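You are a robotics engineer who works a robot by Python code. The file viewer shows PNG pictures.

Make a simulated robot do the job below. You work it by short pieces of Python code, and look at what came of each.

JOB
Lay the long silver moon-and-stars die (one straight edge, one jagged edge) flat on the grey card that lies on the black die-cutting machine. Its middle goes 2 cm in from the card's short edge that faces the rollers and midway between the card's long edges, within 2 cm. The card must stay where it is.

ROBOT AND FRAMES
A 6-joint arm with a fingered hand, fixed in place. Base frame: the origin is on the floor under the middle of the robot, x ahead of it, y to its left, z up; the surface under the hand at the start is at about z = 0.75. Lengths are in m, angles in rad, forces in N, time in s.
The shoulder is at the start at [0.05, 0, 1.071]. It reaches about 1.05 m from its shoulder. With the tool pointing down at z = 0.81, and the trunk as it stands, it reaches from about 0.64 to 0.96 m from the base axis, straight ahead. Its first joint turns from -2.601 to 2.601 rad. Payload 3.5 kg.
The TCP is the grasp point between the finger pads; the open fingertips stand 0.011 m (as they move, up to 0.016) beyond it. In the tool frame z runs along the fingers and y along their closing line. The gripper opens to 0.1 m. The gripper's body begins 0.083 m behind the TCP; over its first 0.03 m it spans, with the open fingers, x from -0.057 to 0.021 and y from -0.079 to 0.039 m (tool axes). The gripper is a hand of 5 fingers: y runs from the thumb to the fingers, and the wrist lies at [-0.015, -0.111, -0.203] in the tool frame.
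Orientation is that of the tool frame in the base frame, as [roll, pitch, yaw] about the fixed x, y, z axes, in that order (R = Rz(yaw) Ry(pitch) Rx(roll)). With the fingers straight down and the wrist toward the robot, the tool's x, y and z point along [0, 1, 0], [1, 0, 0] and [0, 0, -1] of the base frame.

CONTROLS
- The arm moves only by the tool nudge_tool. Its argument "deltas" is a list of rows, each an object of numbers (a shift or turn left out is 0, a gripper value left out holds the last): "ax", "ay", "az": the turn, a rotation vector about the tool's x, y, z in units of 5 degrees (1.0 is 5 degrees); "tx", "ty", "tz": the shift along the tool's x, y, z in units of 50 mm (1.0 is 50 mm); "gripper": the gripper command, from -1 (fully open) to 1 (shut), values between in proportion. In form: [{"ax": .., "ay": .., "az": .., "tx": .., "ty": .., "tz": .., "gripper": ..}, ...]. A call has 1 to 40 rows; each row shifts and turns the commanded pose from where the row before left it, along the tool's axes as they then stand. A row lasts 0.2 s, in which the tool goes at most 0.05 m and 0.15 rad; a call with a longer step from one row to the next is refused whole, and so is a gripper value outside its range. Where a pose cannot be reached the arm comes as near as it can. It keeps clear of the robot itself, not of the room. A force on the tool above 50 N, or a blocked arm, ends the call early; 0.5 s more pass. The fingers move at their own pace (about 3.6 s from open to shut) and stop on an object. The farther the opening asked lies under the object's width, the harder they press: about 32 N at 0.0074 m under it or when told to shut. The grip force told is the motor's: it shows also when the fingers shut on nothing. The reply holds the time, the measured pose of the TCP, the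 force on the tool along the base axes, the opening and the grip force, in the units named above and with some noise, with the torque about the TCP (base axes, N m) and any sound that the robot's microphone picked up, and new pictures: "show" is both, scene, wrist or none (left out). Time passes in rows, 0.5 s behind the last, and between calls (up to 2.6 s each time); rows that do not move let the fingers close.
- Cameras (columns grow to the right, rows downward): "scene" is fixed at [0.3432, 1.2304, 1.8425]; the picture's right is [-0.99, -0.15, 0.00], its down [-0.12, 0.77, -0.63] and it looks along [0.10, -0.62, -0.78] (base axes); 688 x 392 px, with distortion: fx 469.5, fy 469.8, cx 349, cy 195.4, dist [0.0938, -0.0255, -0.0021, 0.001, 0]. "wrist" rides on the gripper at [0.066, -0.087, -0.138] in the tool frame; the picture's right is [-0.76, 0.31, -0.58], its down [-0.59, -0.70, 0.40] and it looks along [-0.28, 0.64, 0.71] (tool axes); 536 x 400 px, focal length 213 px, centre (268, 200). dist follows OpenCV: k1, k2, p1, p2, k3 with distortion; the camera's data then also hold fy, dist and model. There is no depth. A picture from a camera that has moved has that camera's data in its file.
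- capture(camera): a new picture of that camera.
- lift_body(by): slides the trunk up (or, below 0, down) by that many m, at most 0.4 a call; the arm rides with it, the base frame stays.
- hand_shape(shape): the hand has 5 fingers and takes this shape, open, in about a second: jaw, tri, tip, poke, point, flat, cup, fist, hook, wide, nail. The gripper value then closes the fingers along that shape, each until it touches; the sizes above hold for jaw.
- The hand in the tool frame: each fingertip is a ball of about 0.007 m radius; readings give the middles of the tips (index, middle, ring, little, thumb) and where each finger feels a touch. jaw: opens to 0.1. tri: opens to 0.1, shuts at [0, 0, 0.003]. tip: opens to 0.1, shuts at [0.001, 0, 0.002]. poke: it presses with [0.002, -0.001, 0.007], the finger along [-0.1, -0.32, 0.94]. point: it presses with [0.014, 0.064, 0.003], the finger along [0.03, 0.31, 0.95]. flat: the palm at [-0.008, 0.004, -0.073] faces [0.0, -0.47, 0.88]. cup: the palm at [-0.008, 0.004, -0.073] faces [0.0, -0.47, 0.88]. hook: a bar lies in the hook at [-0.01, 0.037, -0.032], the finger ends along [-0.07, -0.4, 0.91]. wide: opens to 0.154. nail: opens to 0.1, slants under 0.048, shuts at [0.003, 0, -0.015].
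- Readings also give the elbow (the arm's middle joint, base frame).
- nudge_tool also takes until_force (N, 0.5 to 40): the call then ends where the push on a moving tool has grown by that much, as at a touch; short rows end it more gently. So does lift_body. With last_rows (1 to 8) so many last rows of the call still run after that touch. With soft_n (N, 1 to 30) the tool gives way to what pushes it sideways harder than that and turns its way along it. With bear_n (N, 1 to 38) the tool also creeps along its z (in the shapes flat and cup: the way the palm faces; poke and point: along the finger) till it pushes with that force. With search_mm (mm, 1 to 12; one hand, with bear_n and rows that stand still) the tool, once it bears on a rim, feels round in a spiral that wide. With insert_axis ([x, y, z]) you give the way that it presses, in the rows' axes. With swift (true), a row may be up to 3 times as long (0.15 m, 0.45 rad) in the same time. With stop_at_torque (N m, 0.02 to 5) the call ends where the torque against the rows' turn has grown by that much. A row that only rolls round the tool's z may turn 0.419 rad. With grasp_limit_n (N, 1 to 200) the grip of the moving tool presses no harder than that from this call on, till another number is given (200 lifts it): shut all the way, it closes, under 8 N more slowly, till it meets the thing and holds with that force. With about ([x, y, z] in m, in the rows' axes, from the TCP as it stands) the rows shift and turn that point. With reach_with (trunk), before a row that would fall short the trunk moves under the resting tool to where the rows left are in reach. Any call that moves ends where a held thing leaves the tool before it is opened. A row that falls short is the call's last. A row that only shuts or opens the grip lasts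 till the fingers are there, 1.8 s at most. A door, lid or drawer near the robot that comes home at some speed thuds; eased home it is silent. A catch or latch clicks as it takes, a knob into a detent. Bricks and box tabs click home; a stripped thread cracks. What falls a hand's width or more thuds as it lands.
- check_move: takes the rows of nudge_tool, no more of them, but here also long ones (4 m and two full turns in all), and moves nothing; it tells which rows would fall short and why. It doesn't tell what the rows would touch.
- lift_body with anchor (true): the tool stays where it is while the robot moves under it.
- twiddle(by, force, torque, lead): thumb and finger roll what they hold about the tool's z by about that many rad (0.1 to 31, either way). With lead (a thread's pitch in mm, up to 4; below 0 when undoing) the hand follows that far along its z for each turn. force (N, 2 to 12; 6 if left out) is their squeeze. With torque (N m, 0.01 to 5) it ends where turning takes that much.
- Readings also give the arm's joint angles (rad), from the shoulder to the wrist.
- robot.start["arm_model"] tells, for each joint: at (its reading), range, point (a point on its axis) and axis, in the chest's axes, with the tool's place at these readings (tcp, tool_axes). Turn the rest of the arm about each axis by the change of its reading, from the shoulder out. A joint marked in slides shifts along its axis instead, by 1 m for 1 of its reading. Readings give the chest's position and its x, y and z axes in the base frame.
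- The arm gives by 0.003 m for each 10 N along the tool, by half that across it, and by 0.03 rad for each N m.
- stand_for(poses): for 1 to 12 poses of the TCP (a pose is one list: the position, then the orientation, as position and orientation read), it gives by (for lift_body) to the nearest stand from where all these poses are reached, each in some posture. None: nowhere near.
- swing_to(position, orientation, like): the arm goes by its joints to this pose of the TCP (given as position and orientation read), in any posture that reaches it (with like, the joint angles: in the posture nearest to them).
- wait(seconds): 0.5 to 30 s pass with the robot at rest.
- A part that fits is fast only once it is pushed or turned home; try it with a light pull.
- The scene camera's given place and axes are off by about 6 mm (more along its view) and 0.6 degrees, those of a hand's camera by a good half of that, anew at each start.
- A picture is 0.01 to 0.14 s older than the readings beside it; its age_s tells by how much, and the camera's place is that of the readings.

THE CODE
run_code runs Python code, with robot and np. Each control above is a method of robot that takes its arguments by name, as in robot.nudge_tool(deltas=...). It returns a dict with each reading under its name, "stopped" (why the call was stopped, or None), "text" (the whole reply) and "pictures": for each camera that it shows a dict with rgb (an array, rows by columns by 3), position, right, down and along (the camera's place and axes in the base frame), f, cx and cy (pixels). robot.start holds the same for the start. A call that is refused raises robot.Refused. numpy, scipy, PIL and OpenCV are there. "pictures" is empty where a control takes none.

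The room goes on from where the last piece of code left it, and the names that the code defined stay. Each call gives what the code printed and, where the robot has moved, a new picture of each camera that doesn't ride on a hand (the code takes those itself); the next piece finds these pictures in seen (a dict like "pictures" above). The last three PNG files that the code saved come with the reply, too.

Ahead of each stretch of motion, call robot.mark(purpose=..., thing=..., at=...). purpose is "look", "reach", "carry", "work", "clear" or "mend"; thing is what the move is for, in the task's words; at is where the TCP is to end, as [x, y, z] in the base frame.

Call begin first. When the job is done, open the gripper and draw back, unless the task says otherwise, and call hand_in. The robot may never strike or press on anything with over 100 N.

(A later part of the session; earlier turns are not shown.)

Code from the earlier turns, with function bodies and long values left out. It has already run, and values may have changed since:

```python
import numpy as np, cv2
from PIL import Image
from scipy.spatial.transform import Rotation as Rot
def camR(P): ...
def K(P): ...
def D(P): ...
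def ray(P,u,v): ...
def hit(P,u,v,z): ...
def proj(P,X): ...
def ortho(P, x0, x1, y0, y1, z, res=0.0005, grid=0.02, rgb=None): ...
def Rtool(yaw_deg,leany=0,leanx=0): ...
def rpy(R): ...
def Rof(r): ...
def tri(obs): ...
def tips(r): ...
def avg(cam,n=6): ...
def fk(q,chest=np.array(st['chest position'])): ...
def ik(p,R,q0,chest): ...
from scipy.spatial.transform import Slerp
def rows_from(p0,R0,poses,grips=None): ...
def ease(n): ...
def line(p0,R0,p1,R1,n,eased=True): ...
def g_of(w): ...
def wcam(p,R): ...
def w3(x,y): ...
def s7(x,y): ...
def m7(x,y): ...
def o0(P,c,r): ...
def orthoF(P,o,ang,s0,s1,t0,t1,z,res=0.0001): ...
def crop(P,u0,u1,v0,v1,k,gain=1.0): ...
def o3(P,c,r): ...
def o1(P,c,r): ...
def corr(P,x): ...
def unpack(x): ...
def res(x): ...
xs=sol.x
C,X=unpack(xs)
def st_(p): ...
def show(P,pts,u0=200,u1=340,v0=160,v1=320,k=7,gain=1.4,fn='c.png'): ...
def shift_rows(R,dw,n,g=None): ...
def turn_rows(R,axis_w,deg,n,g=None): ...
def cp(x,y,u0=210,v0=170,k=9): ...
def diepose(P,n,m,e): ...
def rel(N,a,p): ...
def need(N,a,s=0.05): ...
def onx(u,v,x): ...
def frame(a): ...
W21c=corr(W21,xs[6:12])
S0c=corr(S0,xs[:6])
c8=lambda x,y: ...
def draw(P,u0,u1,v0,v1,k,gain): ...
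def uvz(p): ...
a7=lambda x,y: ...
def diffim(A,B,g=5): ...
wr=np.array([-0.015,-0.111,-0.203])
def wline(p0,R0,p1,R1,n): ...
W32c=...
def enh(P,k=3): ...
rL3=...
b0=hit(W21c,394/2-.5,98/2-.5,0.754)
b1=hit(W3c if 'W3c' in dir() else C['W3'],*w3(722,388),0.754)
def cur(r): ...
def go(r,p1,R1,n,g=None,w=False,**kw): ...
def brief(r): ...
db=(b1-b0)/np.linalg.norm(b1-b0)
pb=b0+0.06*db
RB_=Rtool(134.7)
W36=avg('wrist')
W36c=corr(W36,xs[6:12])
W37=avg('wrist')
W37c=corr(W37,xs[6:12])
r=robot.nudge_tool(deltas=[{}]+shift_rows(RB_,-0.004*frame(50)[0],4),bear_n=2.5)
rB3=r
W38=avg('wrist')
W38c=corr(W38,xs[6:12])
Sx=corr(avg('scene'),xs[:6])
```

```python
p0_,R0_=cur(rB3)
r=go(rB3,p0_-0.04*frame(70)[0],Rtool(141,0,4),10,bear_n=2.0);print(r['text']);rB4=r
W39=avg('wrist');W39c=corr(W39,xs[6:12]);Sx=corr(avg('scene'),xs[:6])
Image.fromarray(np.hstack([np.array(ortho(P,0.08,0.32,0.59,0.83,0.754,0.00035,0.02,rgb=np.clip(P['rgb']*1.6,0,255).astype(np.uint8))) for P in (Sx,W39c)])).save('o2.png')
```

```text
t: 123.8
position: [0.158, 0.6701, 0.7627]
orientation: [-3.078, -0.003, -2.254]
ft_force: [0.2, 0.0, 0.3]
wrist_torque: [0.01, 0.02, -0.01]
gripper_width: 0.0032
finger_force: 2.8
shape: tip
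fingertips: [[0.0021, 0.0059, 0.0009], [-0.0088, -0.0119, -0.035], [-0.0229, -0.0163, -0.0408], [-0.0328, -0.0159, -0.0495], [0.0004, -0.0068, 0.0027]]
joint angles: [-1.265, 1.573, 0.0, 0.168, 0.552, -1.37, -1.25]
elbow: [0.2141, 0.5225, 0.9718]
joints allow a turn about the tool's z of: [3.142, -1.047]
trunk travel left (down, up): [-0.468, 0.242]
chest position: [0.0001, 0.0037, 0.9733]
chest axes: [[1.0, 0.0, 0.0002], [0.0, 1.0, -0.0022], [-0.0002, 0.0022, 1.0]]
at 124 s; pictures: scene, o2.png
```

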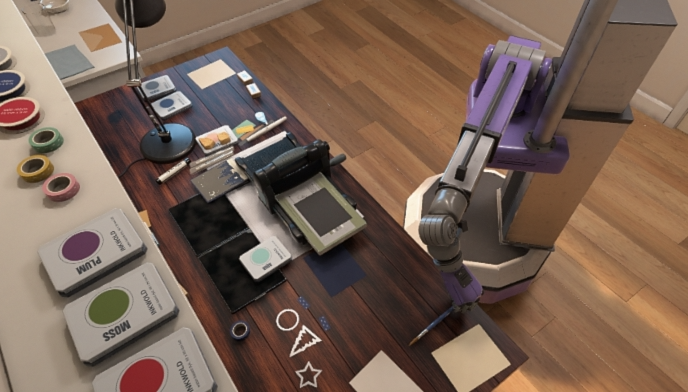

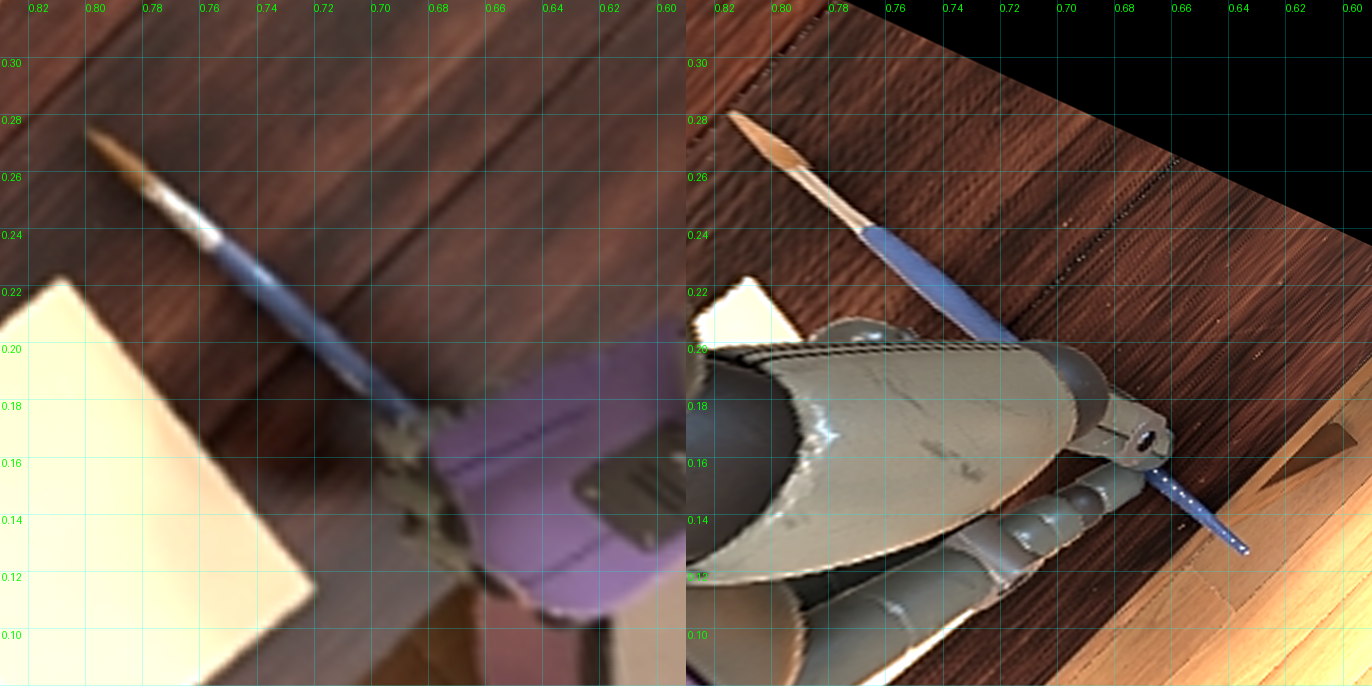

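```python
p0_,R0_=cur(rB4)
r=go(rB4,p0_-0.023*frame(88)[0],Rtool(145,0,4),7,bear_n=2.0);brief(r)
r=robot.nudge_tool(deltas=[{'gripper':g_of(0.02)}]+shift_rows(Rof(r),[0,0,0.006],2),grasp_limit_n=10);brief(r);rB5=r
W40=avg('wrist');W40c=corr(W40,xs[6:12]);Sx=corr(avg('scene'),xs[:6])
Image.fromarray(np.hstack([np.array(ortho(P,0.08,0.32,0.57,0.81,0.754,0.00035,0.02,rgb=np.clip(P['rgb']*1.6,0,255).astype(np.uint8))) for P in (Sx,W40c)])).save('o2.png')
show(W40c,[],170,290,160,280,8,1.5)
```

```text
{'t': 125.7, 'position': [0.1582, 0.6459, 0.762], 'ft_force': [0.1, 1.0, 1.9], 'gripper_width': 0.0051, 'finger_force': 3.3, 'joint angles': [-1.255, 1.571, 0.0, 0.152, 0.557, -1.41, -1.321]}
{'t': 127.6, 'position': [0.158, 0.6465, 0.7724], 'ft_force': [-0.6, 0.0, -0.9], 'gripper_width': 0.0209, 'finger_force': 0.0, 'joint angles': [-1.255, 1.592, 0.0, 0.152, 0.555, -1.428, -1.311]}
at 128 s; pictures: scene, o2.png, c.png
```

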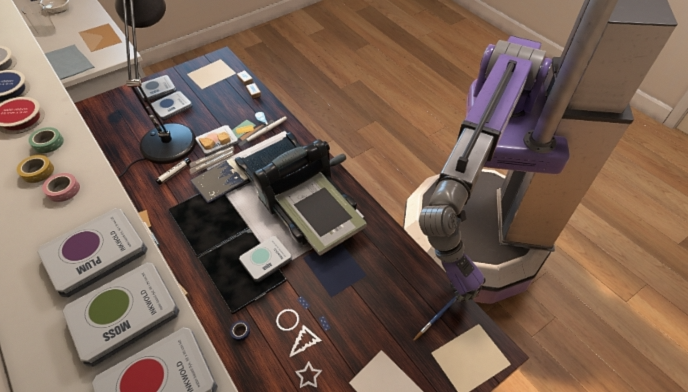

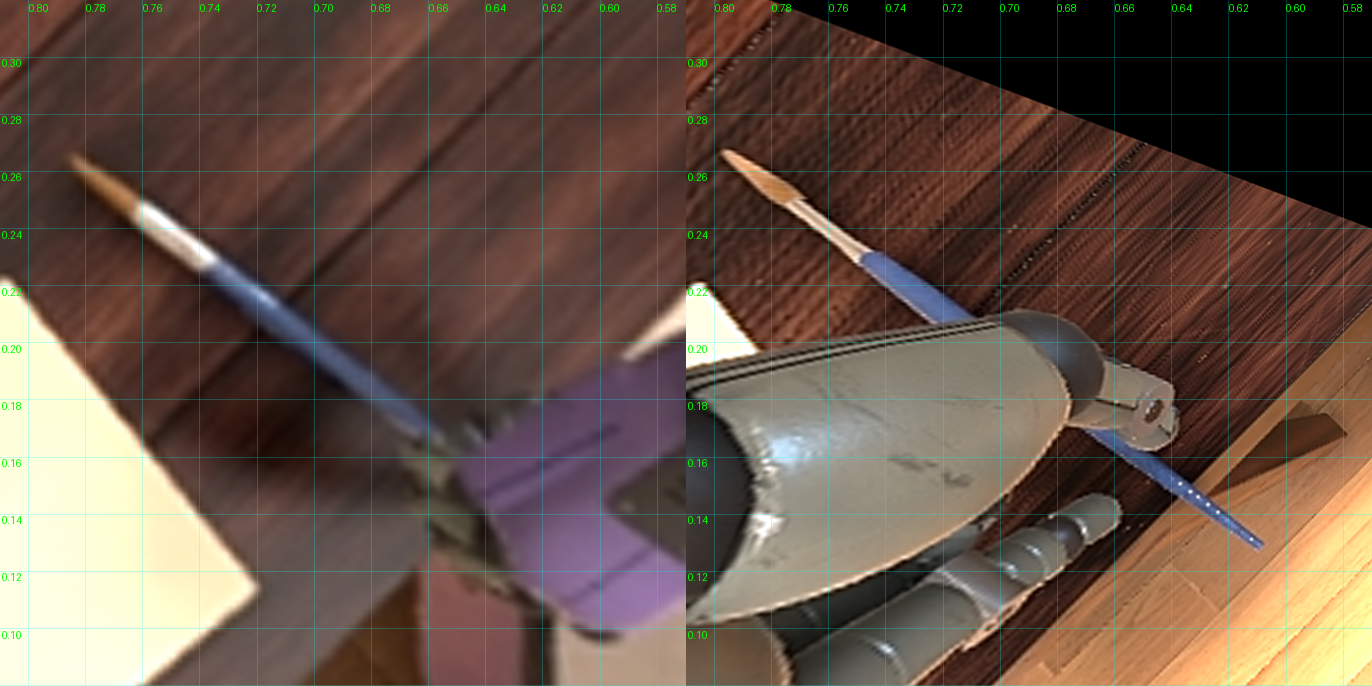

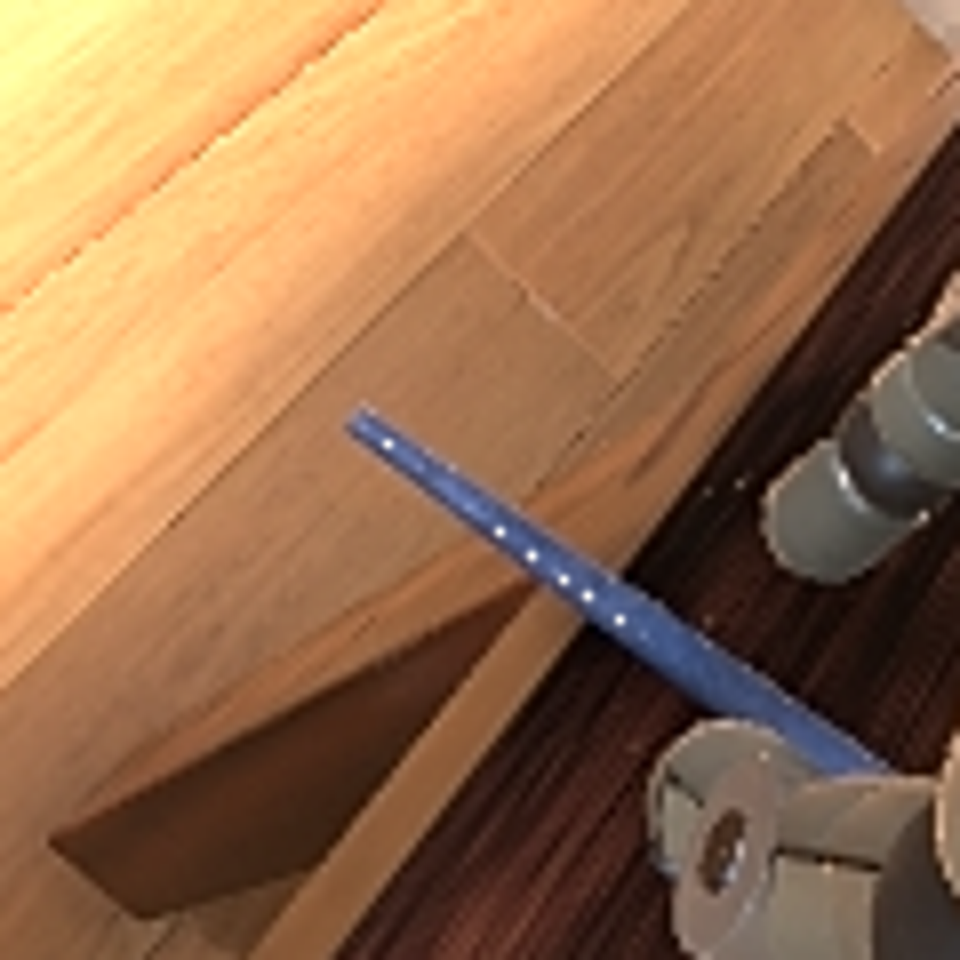

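```python
def oo(P,c,r_): return tuple(proj(P,[0.32-r_*.00035,0.81-c*.00035,0.754])[0])
bt,er=tri([(Sx,*oo(Sx,69,154)),(W40c,*oo(W40c,721-686,150))]);print(bt,er)
bf,er=tri([(Sx,*oo(Sx,216,264)),(W40c,*oo(W40c,864-686,256))]);print(bf,er)
be=hit(W40c,*cp(353,415,170,160,8),0.752);print(be,np.linalg.norm(bt-be));db=(bt-be)/np.linalg.norm(bt-be);print(db,np.degrees(np.arctan2(db[1],db[0])))
def Rax(yaw,elev=0,roll=0):
    a_,e_=np.radians([yaw,elev]);z=np.array([np.cos(a_)*np.cos(e_),np.sin(a_)*np.cos(e_),np.sin(e_)])
    x=np.cross([0,0,1.],z);x/=np.linalg.norm(x);y=np.cross(z,x)
    return np.stack([x,y,z],1)@Rot.from_rotvec([0,0,np.radians(roll)]).as_matrix()
HS=[([0,.02,.003],.01),([0,-.02,.003],.011),([0,-.03,-.02],.014),([.008,.035,-.035],.012),([-.02,.02,-.03],.016),([-.045,.015,-.04],.014),([-.015,0,-.07],.045),([-.015,-.03,-.105],.047),([-.015,-.065,-.145],.042),([.066,-.087,-.145],.025),(wr,.06)]
def dtable(p):
    a_=(p[0]+p[1]-0.781)/2**.5; b_=(p[1]-p[0]-0.778)/2**.5
    def box(c,lo,hi): return np.linalg.norm(np.maximum(0,np.maximum(np.array(lo)-c,c-np.array(hi))))
    c=np.array([a_,b_,p[2]])
    return min(box(c,[0,-1.5,.72],[.75,0,.751]),box(c,[.04,-1.46,.61],[.71,-.04,.72]),box(c,[.04,-.1,0],[.10,-.04,.72]),box(c,[.65,-.1,0],[.71,-.04,.72]))
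def clear(p,R,shz=None):
    d=[dtable(p+R@np.array(c))-rr for c,rr in HS]
    if shz:
        w=p+R@wr;sh=np.array([.049,0,shz]);d+=[dtable(sh+(w-sh)*s)-.06 for s in np.linspace(.3,1,15)]
    return min(d)
def poly(poses,ns):
    out=[]
    for (p0,R0),(p1,R1),n in zip(poses[:-1],poses[1:],ns): out+=line(p0,R0,np.array(p1),R1,n,eased=False)
    return out
p0_,R0_=cur(rB5)
pre=(np.array([0.128,0.588,0.7525]),Rax(58,2))
sl=Slerp([0,1],Rot.from_matrix([R0_,pre[1]]));print(Rot.from_matrix(R0_.T@pre[1]).magnitude())
way=[(p0_,R0_),(np.array([0.14,0.62,0.795]),sl(0.12).as_matrix()),(np.array([0.085,0.615,0.79]),sl(0.4).as_matrix()),(np.array([0.085,0.615,0.77]),sl(0.7).as_matrix()),pre]
path=poly(way,[3,6,6,7])
print([round(clear(p,R,.973),3) for p,R in path])
rows=rows_from(p0_,R0_,path,g_of(0.022));c=robot.check_move(deltas=rows+rows_from(*pre,[(be+0.0105*db,Rax(53,2))]));print(c['text'])
```

```text
[0.26550479 0.788506   0.75982217] [array([0.4, 0.2]), array([0.2, 1.1])]
[0.22827403 0.7379534  0.76180564] [array([0.1, 0. ]), array([0. , 0.2])]
[0.12770333 0.6094688  0.752     ] 0.2260635898098825
[0.60956942 0.79197717 0.03460166] 52.41522125427023
2.127088769002539
[np.float64(0.015), np.float64(0.022), np.float64(0.03), np.float64(0.032), np.float64(0.034), np.float64(0.038), np.float64(0.043), np.float64(0.048), np.float64(0.054), np.float64(0.052), np.float64(0.051), np.float64(0.05), np.float64(0.049), np.float64(0.048), np.float64(0.047), np.float64(0.045), np.float64(0.043), np.float64(0.041), np.float64(0.039), np.float64(0.036), np.float64(0.034), np.float64(0.031)]
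would fall short: row 7, 8, 9, 10, 11, 12, 13, 14, 15, 16, 17, 18, 19, 20, 21, 22 (row 7: joint 3 at its end (1 is at the shoulder); short by 0.008 m and 0.087 rad; the last pose is in reach with the trunk moved by -0.1 m; with reach_with the robot looks for a place from which the rows are in reach)
fingertips at the last pose, as now bent (base frame): [[0.136, 0.62, 0.77], [0.123, 0.587, 0.74], [0.13, 0.571, 0.736], [0.132, 0.559, 0.736], [0.137, 0.62, 0.735]]
at 128 s; pictures: scene
```

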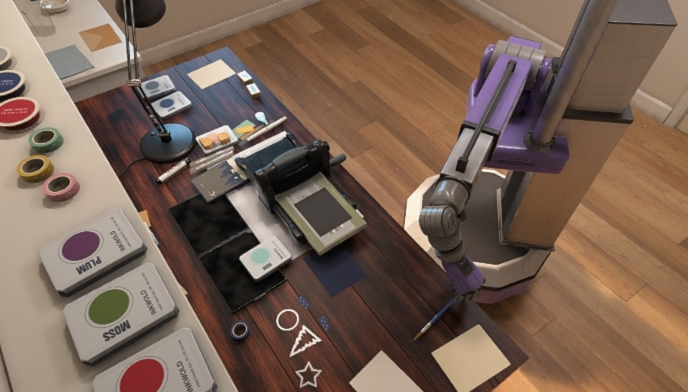

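```python
ch=np.array(rB5['chest position']);q0=np.array(rB5['joint angles'])
gr=(be+0.0105*db,Rax(53,2))
for dz in (0,-.05,-.1,-.15):
    for nm,(p,R) in (('pre',pre),('gr',gr)):
        print(dz,nm,ik(p,R,np.array([-1.6,.9,0,.05,0,1.2,0]),ch+[0,0,dz]).round(3))
for nm,(p,R) in (('pre',pre),('gr',gr)): print(robot.stand_for(poses=[list(p)+rpy(R)])['text'])
q=q0
for p,R in path: q=ik(p,R,q,ch);print(q.round(2))
```

```text
0 pre [-1.606  0.877  0.     0.051  0.453  1.477 -0.446]
0 gr [-1.623  0.921 -0.     0.082  0.526  1.476 -0.54 ]
-0.05 pre [-1.606  0.954 -0.     0.021  0.457  1.408 -0.48 ]
-0.05 gr [-1.623  0.996  0.     0.053  0.531  1.412 -0.578]
-0.1 pre [-1.606  1.04   0.    -0.006  0.465  1.33  -0.519]
-0.1 gr [-1.623  1.079  0.     0.028  0.539  1.34  -0.621]
-0.15 pre [-1.605  1.136  0.    -0.029  0.477  1.245 -0.565]
-0.15 gr [-1.622  1.169 -0.     0.006  0.552  1.263 -0.669]
by: None
by: -0.1
[-1.25  1.59 -0.    0.12  0.59 -1.35 -1.31]
[-1.24  1.59 -0.    0.1   0.63 -1.28 -1.31]
[-1.24  1.59  0.    0.07  0.66 -1.21 -1.32]
[-1.25  1.57 -0.    0.05  0.71 -1.1  -1.33]
[-1.26  1.55 -0.    0.02  0.76 -0.98 -1.35]
[-1.28  1.52 -0.    0.    0.83 -0.86 -1.39]
[-1.3   1.48 -0.   -0.02  0.91 -0.73 -1.44]
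[-1.32  1.44  0.   -0.03  1.03 -0.61 -1.53]
[-1.36  1.39 -0.   -0.05  1.2  -0.48 -1.67]
[-1.37  1.34 -0.   -0.06  1.51 -0.39 -1.97]
[-1.39  1.28 -0.   -0.06  1.97 -0.35 -2.39]
[-1.42  1.22 -0.   -0.06  2.44 -0.38 -2.84]
[-1.45  1.16 -0.   -0.06  2.79 -0.47 -3.15]
[-1.48  1.1  -0.   -0.05  3.02 -0.59 -3.35]
[-1.52  1.06 -0.   -0.04  3.18 -0.72 -3.47]
[-1.53  1.02 -0.   -0.03  3.26 -0.84 -3.52]
[-1.54  0.98 -0.   -0.02  3.33 -0.96 -3.55]
[-1.56  0.95 -0.   -0.01  3.39 -1.07 -3.57]
[-1.57  0.92  0.    0.    3.45 -1.18 -3.58]
[-1.58  0.9   0.    0.02  3.5  -1.28 -3.59]
[-1.6   0.89  0.    0.03  3.55 -1.38 -3.59]
[-1.61  0.88  0.    0.05  3.59 -1.48 -3.59]
at 128 s; pictures: scene
```

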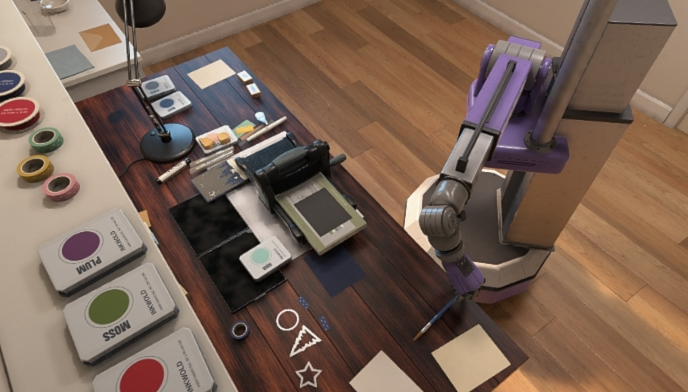

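```python
def jpath(qs,ch,step=0.11):
    out=[]
    for qa,qb in zip(qs[:-1],qs[1:]):
        qa=np.array(qa,float);qb=np.array(qb,float)
        for n in range(2,80):
            P=[fk(qa+(qb-qa)*s,ch)[:2] for s in np.r_[0,ease(n)]]
            if max(np.linalg.norm(b[0]-a[0]) for a,b in zip(P[:-1],P[1:]))<0.04 and max(Rot.from_matrix(a[1].T@b[1]).magnitude() for a,b in zip(P[:-1],P[1:]))<step+.025: break
        out+=P[1:]
    return [(p,Rot.from_matrix(R).as_matrix()) for p,R in out]
qA=[-1.6,1.60,0,0.02,0.1,-1.15,-0.4]
qU=q0.copy();qU[1]+=0.04;qU[0]-=0.02;qU[3]-=0.01
pa=jpath([q0,qU,qA],ch);print(len(pa),np.round([clear(p,R,.973) for p,R in pa],3))
rowsA=rows_from(*fk(q0,ch)[:2],pa,g_of(0.022))
ch2=ch+[0,0,-0.095]
qpre=ik(be-0.009*db,Rax(54,0),np.array([-1.6,.9,0,.05,0,1.2,0]),ch2);print(qpre)
qB=[-1.62,1.12,0,0.012,0.1,1.1,-0.25]
pb_=jpath([qA,qB,qpre],ch2);print(len(pb_),np.round([clear(p,R,ch2[2]) for p,R in pb_],3))
rowsB=rows_from(*fk(qA,ch2)[:2],pb_)
print(robot.check_move(deltas=rowsA)['text'][:200])
print(robot.check_move(deltas=rows_from(*fk(q0,ch)[:2],pa[3::4]+[pa[-1]])+rowsB)['text'][:400])
```

```text
9 [0.025 0.038 0.033 0.036 0.053 0.06  0.073 0.088 0.097]
[-1.65136815e+00  1.06197638e+00 -7.67678220e-22  9.84458053e-03
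  5.65620611e-01  1.33148203e+00 -6.25219231e-01]
23 [0.077 0.07  0.061 0.051 0.041 0.031 0.023 0.017 0.014 0.013 0.016 0.022
 0.027 0.036 0.042 0.047 0.053 0.057 0.052 0.043 0.035 0.029 0.026]
every row is in reach
fingertips at the last pose, as now bent (base frame): [[0.005, 0.582, 0.757], [0.018, 0.564, 0.798], [0.032, 0.568, 0.809], [0.039, 0.572, 0.817], [0.017, 0.55, 0.764]]
every row is in reach
fingertips at the last pose, as now bent (base frame): [[0.125, 0.605, 0.86], [0.111, 0.571, 0.831], [0.118, 0.554, 0.827], [0.121, 0.543, 0.827], [0.124, 0.604, 0.825]]
at 128 s; pictures: scene
```

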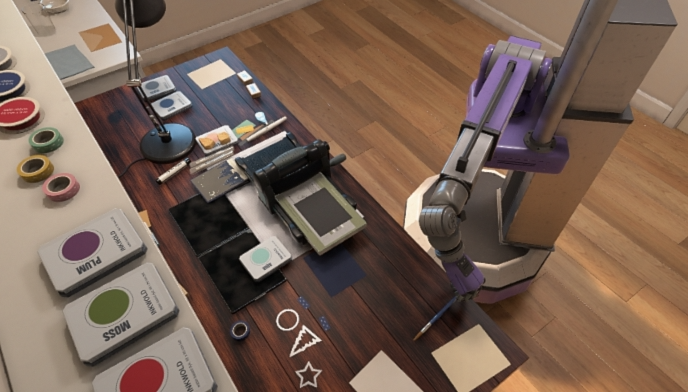

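```python
best=None
for a1 in (-1.6,-1.65):
  for a5,a7 in ((0.1,-0.4),(0.3,-0.9),(0.0,-0.8),(0.4,-1.2)):
    for b5,b7 in ((0.1,-0.25),(0.1,-0.7),(0.3,-0.7)):
        A_=[a1,1.60,0,0.015,a5,-1.15,a7];B_=[-1.65,1.10,0,0.01,b5,1.1,b7]
        P_=jpath([A_,B_,qpre],ch2);c_=min(clear(p,R,ch2[2]) for p,R in P_[:-4])
        if best is None or c_>best[0]: best=(c_,A_,B_)
print(best);_,qA,qB=best
pa=jpath([q0,qU,qA],ch);pb_=jpath([qA,qB,qpre],ch2)
print(np.round([clear(p,R,.973) for p,R in pa],3),np.array([p for p,_ in pb_[-6:]]).round(3))
rowsA=rows_from(*fk(q0,ch)[:2],pa,g_of(0.024));rowsB=rows_from(*fk(qA,ch2)[:2],pb_)
c=robot.check_move(deltas=rows_from(*fk(q0,ch)[:2],pa[3::4]+[pa[-1]])+rowsB)['text'];print(c[:300])
assert 'every row' in c and best[0]>0.025
robot.mark(purpose='mend',thing='paintbrush, to rake in the fallen die',at=gr[0].tolist())
r=robot.nudge_tool(deltas=rowsA);brief(r)
r=robot.lift_body(by=-0.095);brief(r)
r=robot.nudge_tool(deltas=rowsB[:-1]);brief(r);rB6=r
W41=avg('wrist');W41c=corr(W41,xs[6:12]);Sx=corr(avg('scene'),xs[:6])
show(W41c,[be,be+0.03*db,*tips(r)[[0,4]]],190,330,150,290,7,1.5)
show(Sx,[be,*tips(r)[[0,4]]],435,505,255,325,12,1.3,'b.png')
```

```text
(np.float64(0.03832966334510375), [-1.65, 1.6, 0, 0.015, 0.0, -1.15, -0.8], [-1.65, 1.1, 0, 0.01, 0.1, 1.1, -0.7])
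[0.025 0.038 0.032 0.039 0.06  0.077 0.097 0.111] [[0.037 0.642 0.763]
 [0.053 0.636 0.763]
 [0.074 0.627 0.762]
 [0.095 0.618 0.759]
 [0.112 0.608 0.755]
 [0.122 0.602 0.752]]
every row is in reach
fingertips at the last pose, as now bent (base frame): [[0.125, 0.605, 0.859], [0.111, 0.57, 0.831], [0.118, 0.554, 0.827], [0.121, 0.542, 0.827], [0.124, 0.604, 0.824]]
{'t': 129.6, 'position': [0.0179, 0.5636, 0.7634], 'ft_force': [-0.7, -0.6, 0.2], 'gripper_width': 0.0232, 'finger_force': 0.0, 'joint angles': [-1.653, 1.597, 0.0, 0.014, -0.007, -1.148, -0.798]}
{'t': 131.4, 'position': [0.0188, 0.5629, 0.6687], 'ft_force': [0.0, 0.0, -0.5], 'gripper_width': 0.0232, 'finger_force': 0.2, 'joint angles': [-1.651, 1.595, 0.0, 0.014, -0.005, -1.148, -0.799]}
{'t': 136.5, 'position': [0.112, 0.6073, 0.7491], 'ft_force': [0.2, 0.1, -0.3], 'gripper_width': 0.0232, 'finger_force': 0.0, 'joint angles': [-1.648, 1.059, 0.0, 0.01, 0.51, 1.307, -0.625]}
at 137 s; pictures: scene, c.png, b.png
```

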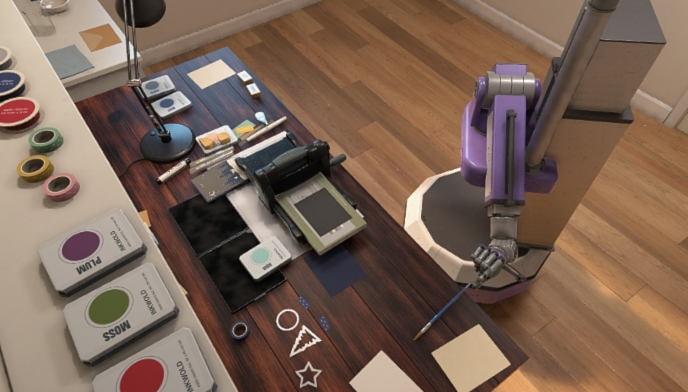

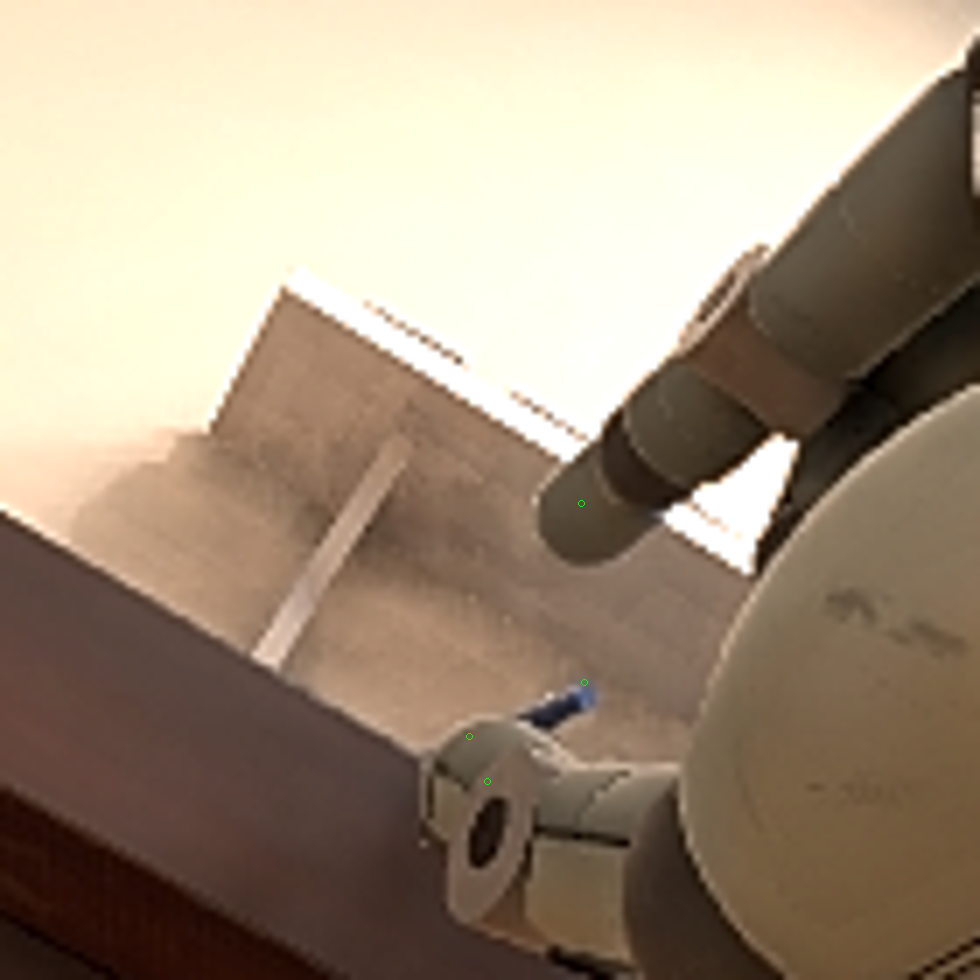

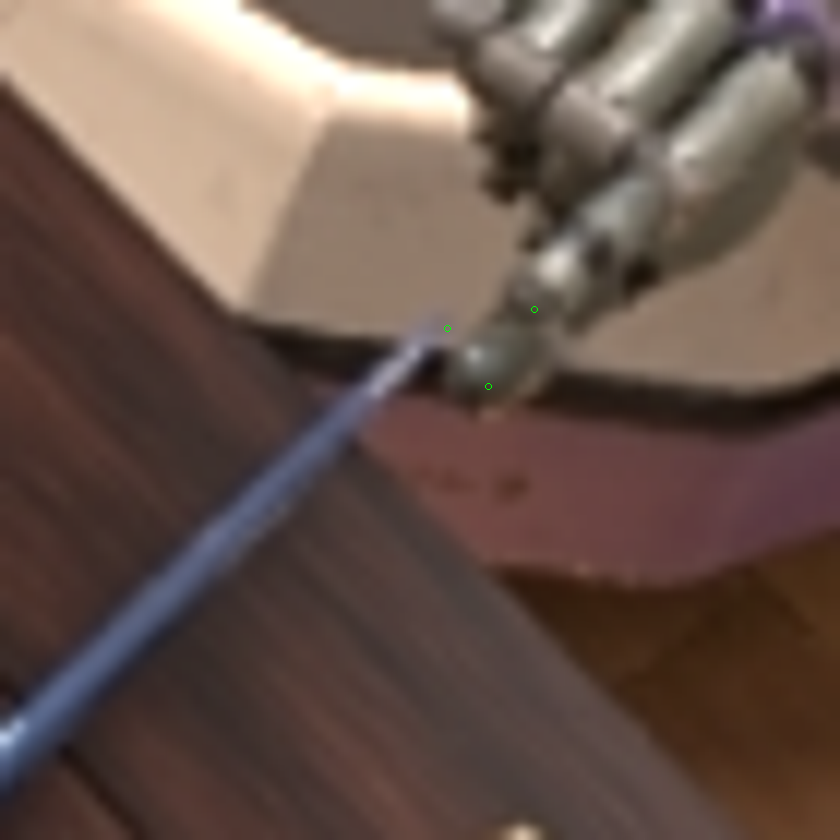

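```python
be2,er=tri([(W40c,*cp(353,415,170,160,8)),(W41c,*cp(588,696,190,150,7))]);print(be2,er)
pm=np.array([0.001,0,0.002]);RX=Rax(52.4,2)
pg=be2+0.013*db-RX@pm
r=go(rB6,pg,RX,5,g_of(0.014));print(r['text']);rB7=r
W42=avg('wrist');W42c=corr(W42,xs[6:12]);Sx=corr(avg('scene'),xs[:6])
show(W42c,[be2,be2+0.013*db,be2+0.03*db,*tips(r)[[0,4]]],230,310,200,280,12,1.7)
print(Rof(r).T@(be2+0.013*db-np.array(r['position'])))
```

```text
[0.1280048  0.60921657 0.7509772 ] [array([-0.7,  0.7]), array([-0.6, -0.8])]
t: 138.0
position: [0.136, 0.6171, 0.7532]
orientation: [1.537, -0.003, 2.489]
ft_force: [0.6, -0.4, 0.8]
wrist_torque: [0.02, -0.04, 0.02]
gripper_width: 0.0195
finger_force: 0.1
shape: tip
fingertips: [[0.0006, 0.0146, 0.0036], [-0.0089, -0.0124, -0.0318], [-0.0238, -0.0176, -0.041], [-0.0339, -0.0161, -0.0492], [0.0004, -0.0135, 0.0024]]
joint angles: [-1.623, 1.075, 0.0, 0.031, 0.545, 1.349, -0.62]
elbow: [0.0326, 0.3593, 0.6831]
joints allow a turn about the tool's z of: [0.698, -0.349]
trunk travel left (down, up): [-0.373, 0.337]
chest position: [-0.0005, 0.0017, 0.8786]
chest axes: [[1.0, 0.0, 0.0006], [0.0, 1.0, -0.0018], [-0.0006, 0.0018, 1.0]]
[ 0.00151578 -0.00183982  0.00181246]
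at 138 s; pictures: scene, c.png
```

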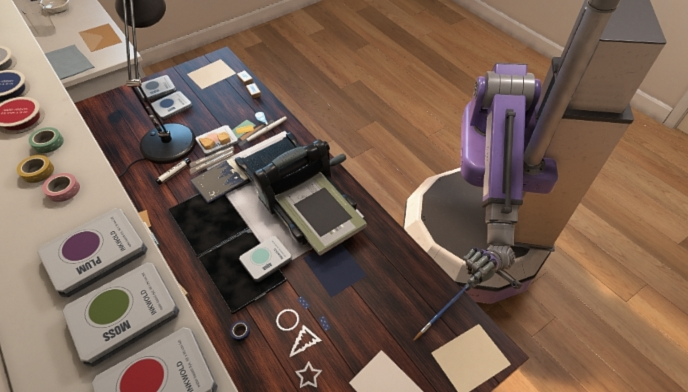

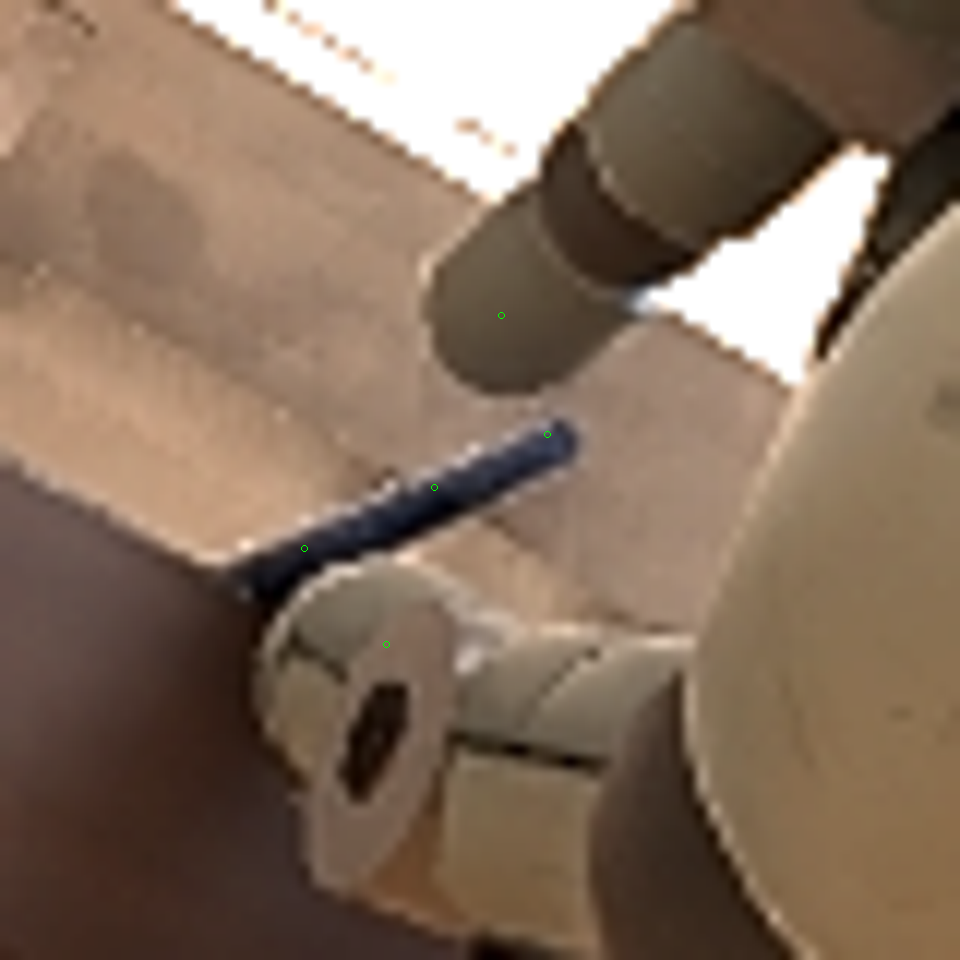

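```python
r=robot.nudge_tool(deltas=[{'gripper':1.0}]*2,grasp_limit_n=4);print(r['text']);rB8=r
W43=avg('wrist');W43c=corr(W43,xs[6:12]);Sx=corr(avg('scene'),xs[:6])
show(W43c,[be2,be2+0.013*db,be2+0.03*db,*tips(r)[[0,4]]],230,310,200,280,12,1.7)
show(Sx,[be2,bt],405,505,260,350,9,1.3,'b.png')
```

```text
t: 143.8
position: [0.1359, 0.6172, 0.7532]
orientation: [1.537, -0.002, 2.489]
ft_force: [-0.2, -1.0, -0.6]
mean force: [0.02, 0.01, -0.03]
wrist_torque: [0.01, 0.04, 0.01]
gripper_width: 0.0146
finger_force: 0.1
shape: tip
fingertips: [[0.0027, 0.0097, 0.0015], [-0.0089, -0.0124, -0.0318], [-0.0238, -0.0176, -0.041], [-0.0329, -0.0153, -0.0482], [0.0002, -0.0092, 0.0032]]
joint angles: [-1.623, 1.075, 0.0, 0.031, 0.545, 1.349, -0.621]
elbow: [0.0326, 0.3593, 0.6831]
joints allow a turn about the tool's z of: [0.698, -0.349]
trunk travel left (down, up): [-0.373, 0.337]
chest position: [-0.0005, 0.0017, 0.8786]
chest axes: [[1.0, 0.0, 0.0006], [0.0, 1.0, -0.0018], [-0.0006, 0.0018, 1.0]]
at 148 s; pictures: scene, c.png, b.png
```

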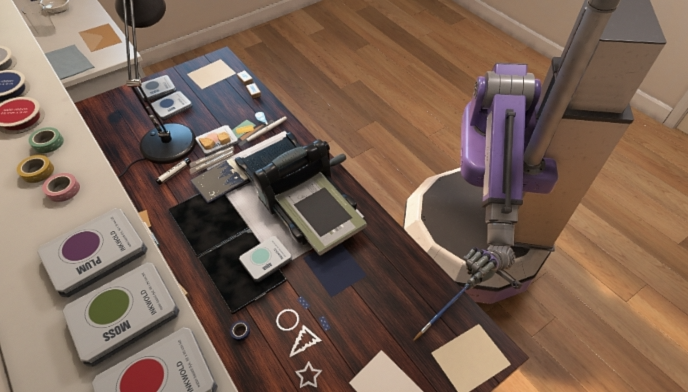

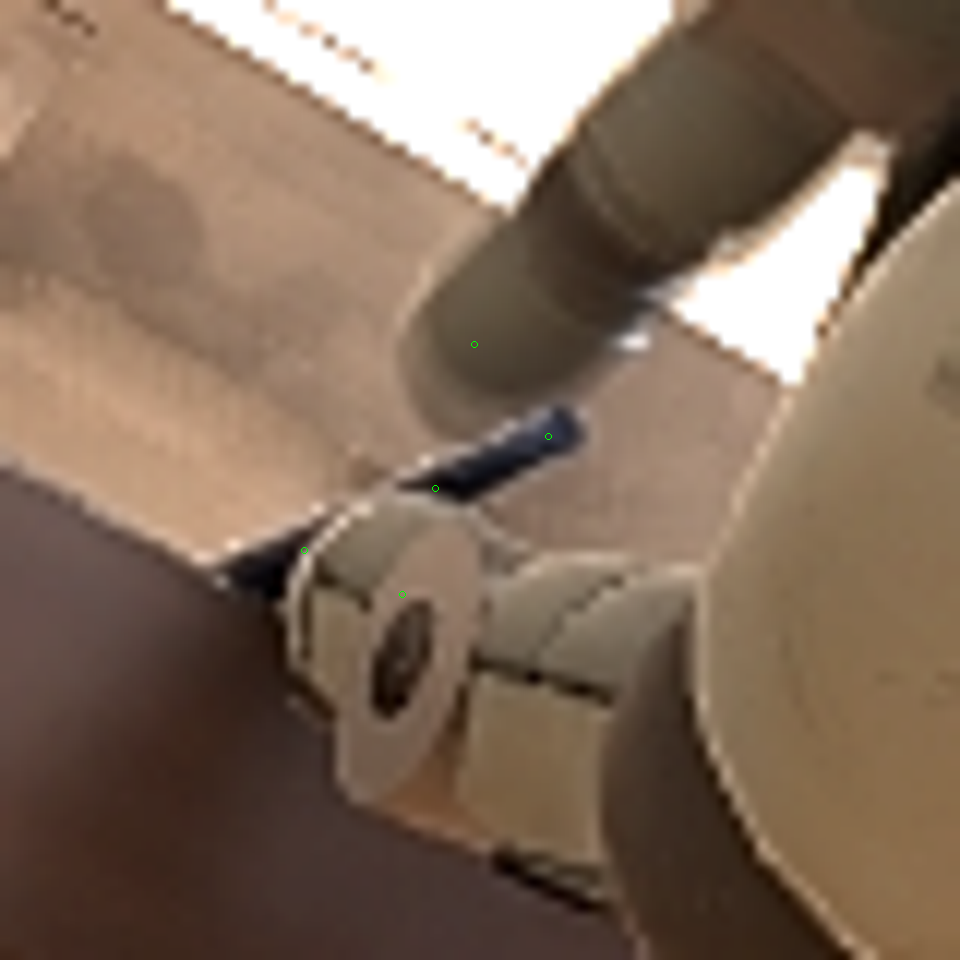

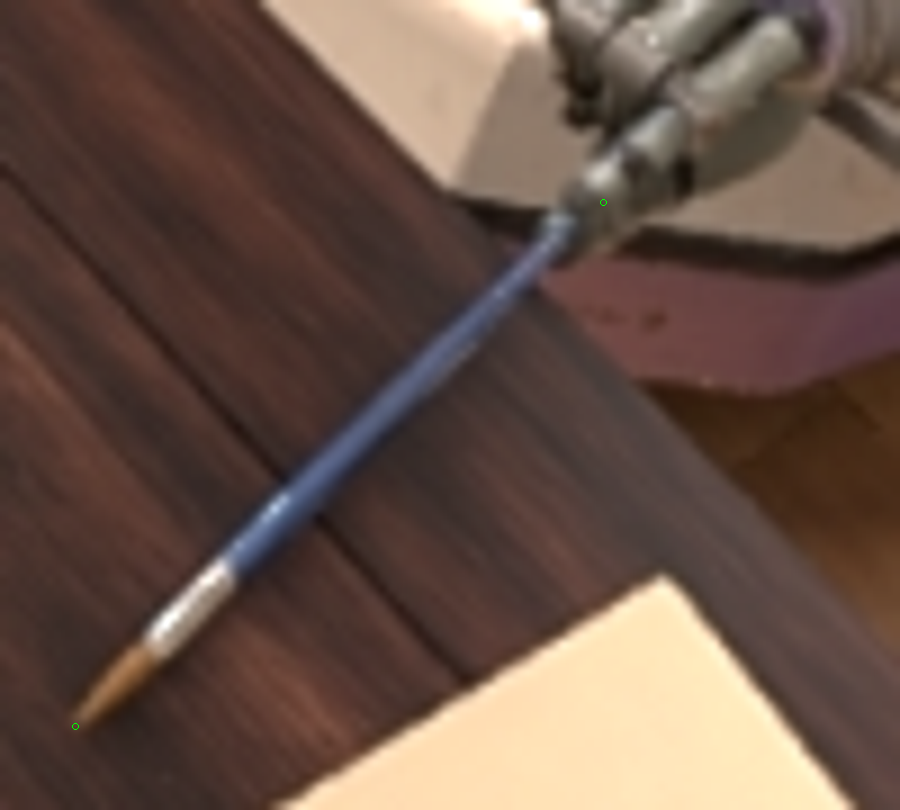

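```python
r=robot.wait(seconds=1.5);print(r['text']);rB8=r
W43=avg('wrist',1);W43c=corr(W43,xs[6:12]);Sx=corr(avg('scene',1),xs[:6])
show(W43c,[be2,be2+0.013*db,be2+0.03*db,*tips(r)[[0,4]]],230,310,200,280,12,1.7)
show(Sx,[be2,bt],405,505,260,350,9,1.3,'b.png')
```

```text
t: 150.4
position: [0.1359, 0.6172, 0.7532]
orientation: [1.537, -0.002, 2.489]
ft_force: [0.2, -0.1, 0.4]
mean force: [-0.16, -0.1, 0.1]
wrist_torque: [0.0, -0.02, -0.01]
gripper_width: 0.0039
finger_force: 3.5
shape: tip
fingertips: [[0.0021, 0.006, 0.0007], [-0.0086, -0.0156, -0.0419], [-0.0233, -0.019, -0.0498], [-0.0316, -0.0168, -0.0583], [0.0002, -0.0081, 0.003]]
touch: [[0.0004, 0.0011, 0.0013], -, -, -, [0.001, -0.0018, 0.0034]]
joint angles: [-1.623, 1.075, 0.0, 0.031, 0.545, 1.349, -0.621]
elbow: [0.0326, 0.3593, 0.6831]
trunk travel left (down, up): [-0.373, 0.337]
chest position: [-0.0005, 0.0017, 0.8786]
chest axes: [[1.0, 0.0, 0.0006], [0.0, 1.0, -0.0018], [-0.0006, 0.0018, 1.0]]
at 150 s; pictures: scene, c.png, b.png
```

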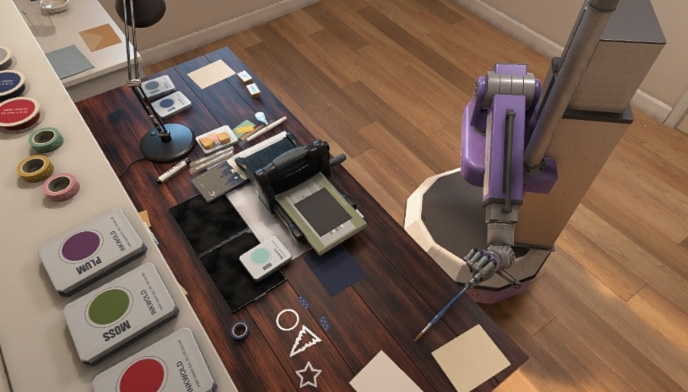

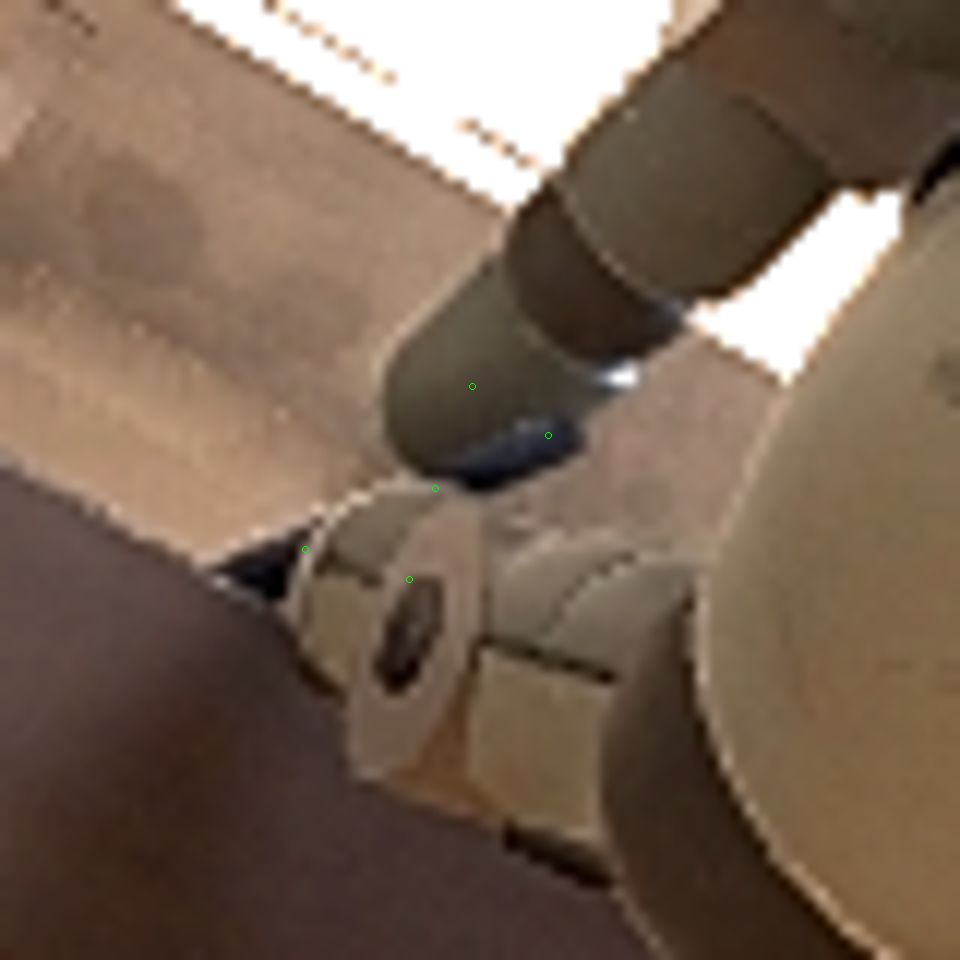

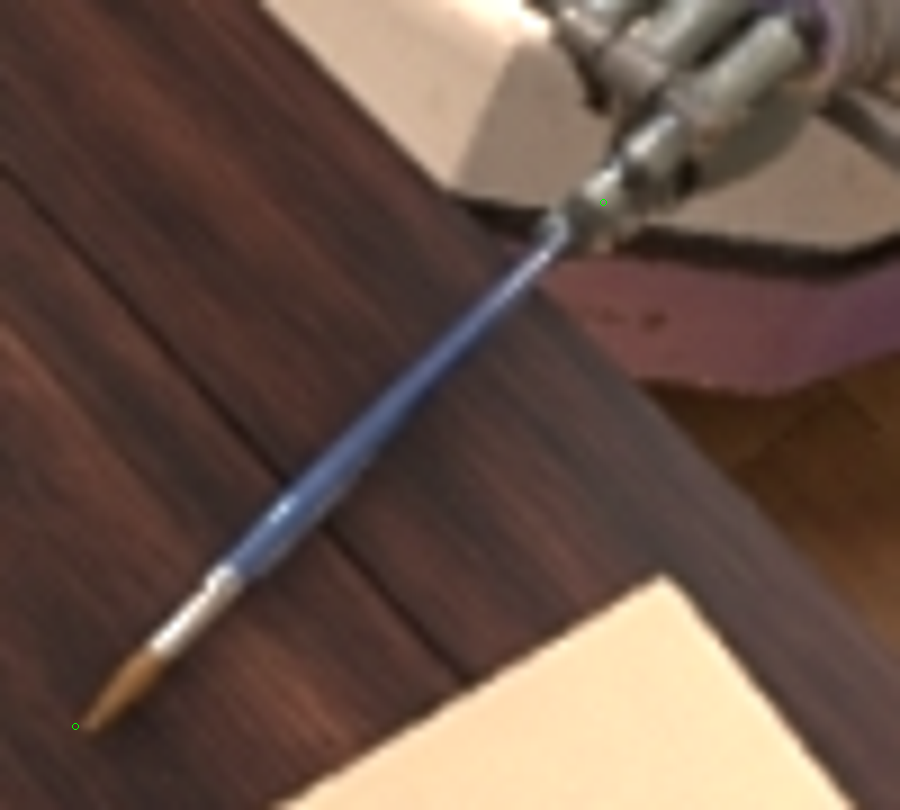

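```python
p0_,R0_=cur(rB8)
robot.mark(purpose='mend',thing='paintbrush, to rake in the fallen die',at=(p0_+[0,0,0.04]).tolist())
r=go(rB8,p0_+[0,0,0.04],R0_,7);print(r['text']);rB9=r
W44=avg('wrist',1);W44c=corr(W44,xs[6:12]);Sx=corr(avg('scene',1),xs[:6])
show(W44c,[*tips(r)[[0,4]]],130,310,190,310,6,1.5)
show(Sx,[be2,bt],405,505,250,350,9,1.3,'b.png')
```

```text
t: 152.3
position: [0.1355, 0.6169, 0.7943]
orientation: [1.538, -0.002, 2.489]
ft_force: [0.4, 0.4, -1.2]
wrist_torque: [-0.03, 0.0, 0.01]
gripper_width: 0.004
finger_force: 3.0
shape: tip
fingertips: [[0.0021, 0.006, 0.0007], [-0.0074, -0.0152, -0.0435], [-0.0233, -0.019, -0.0498], [-0.0316, -0.0168, -0.0583], [0.0002, -0.0081, 0.003]]
touch: [[0.001, 0.0009, 0.0011], -, -, -, [0.0009, -0.0014, 0.0027]]
joint angles: [-1.623, 1.147, 0.0, 0.012, 0.555, 1.288, -0.66]
elbow: [0.0318, 0.3593, 0.7188]
joints allow a turn about the tool's z of: [0.698, 0.0]
trunk travel left (down, up): [-0.373, 0.337]
chest position: [-0.0005, 0.0017, 0.8786]
chest axes: [[1.0, 0.0, 0.0006], [0.0, 1.0, -0.0018], [-0.0006, 0.0018, 1.0]]
at 152 s; pictures: scene, c.png, b.png
```

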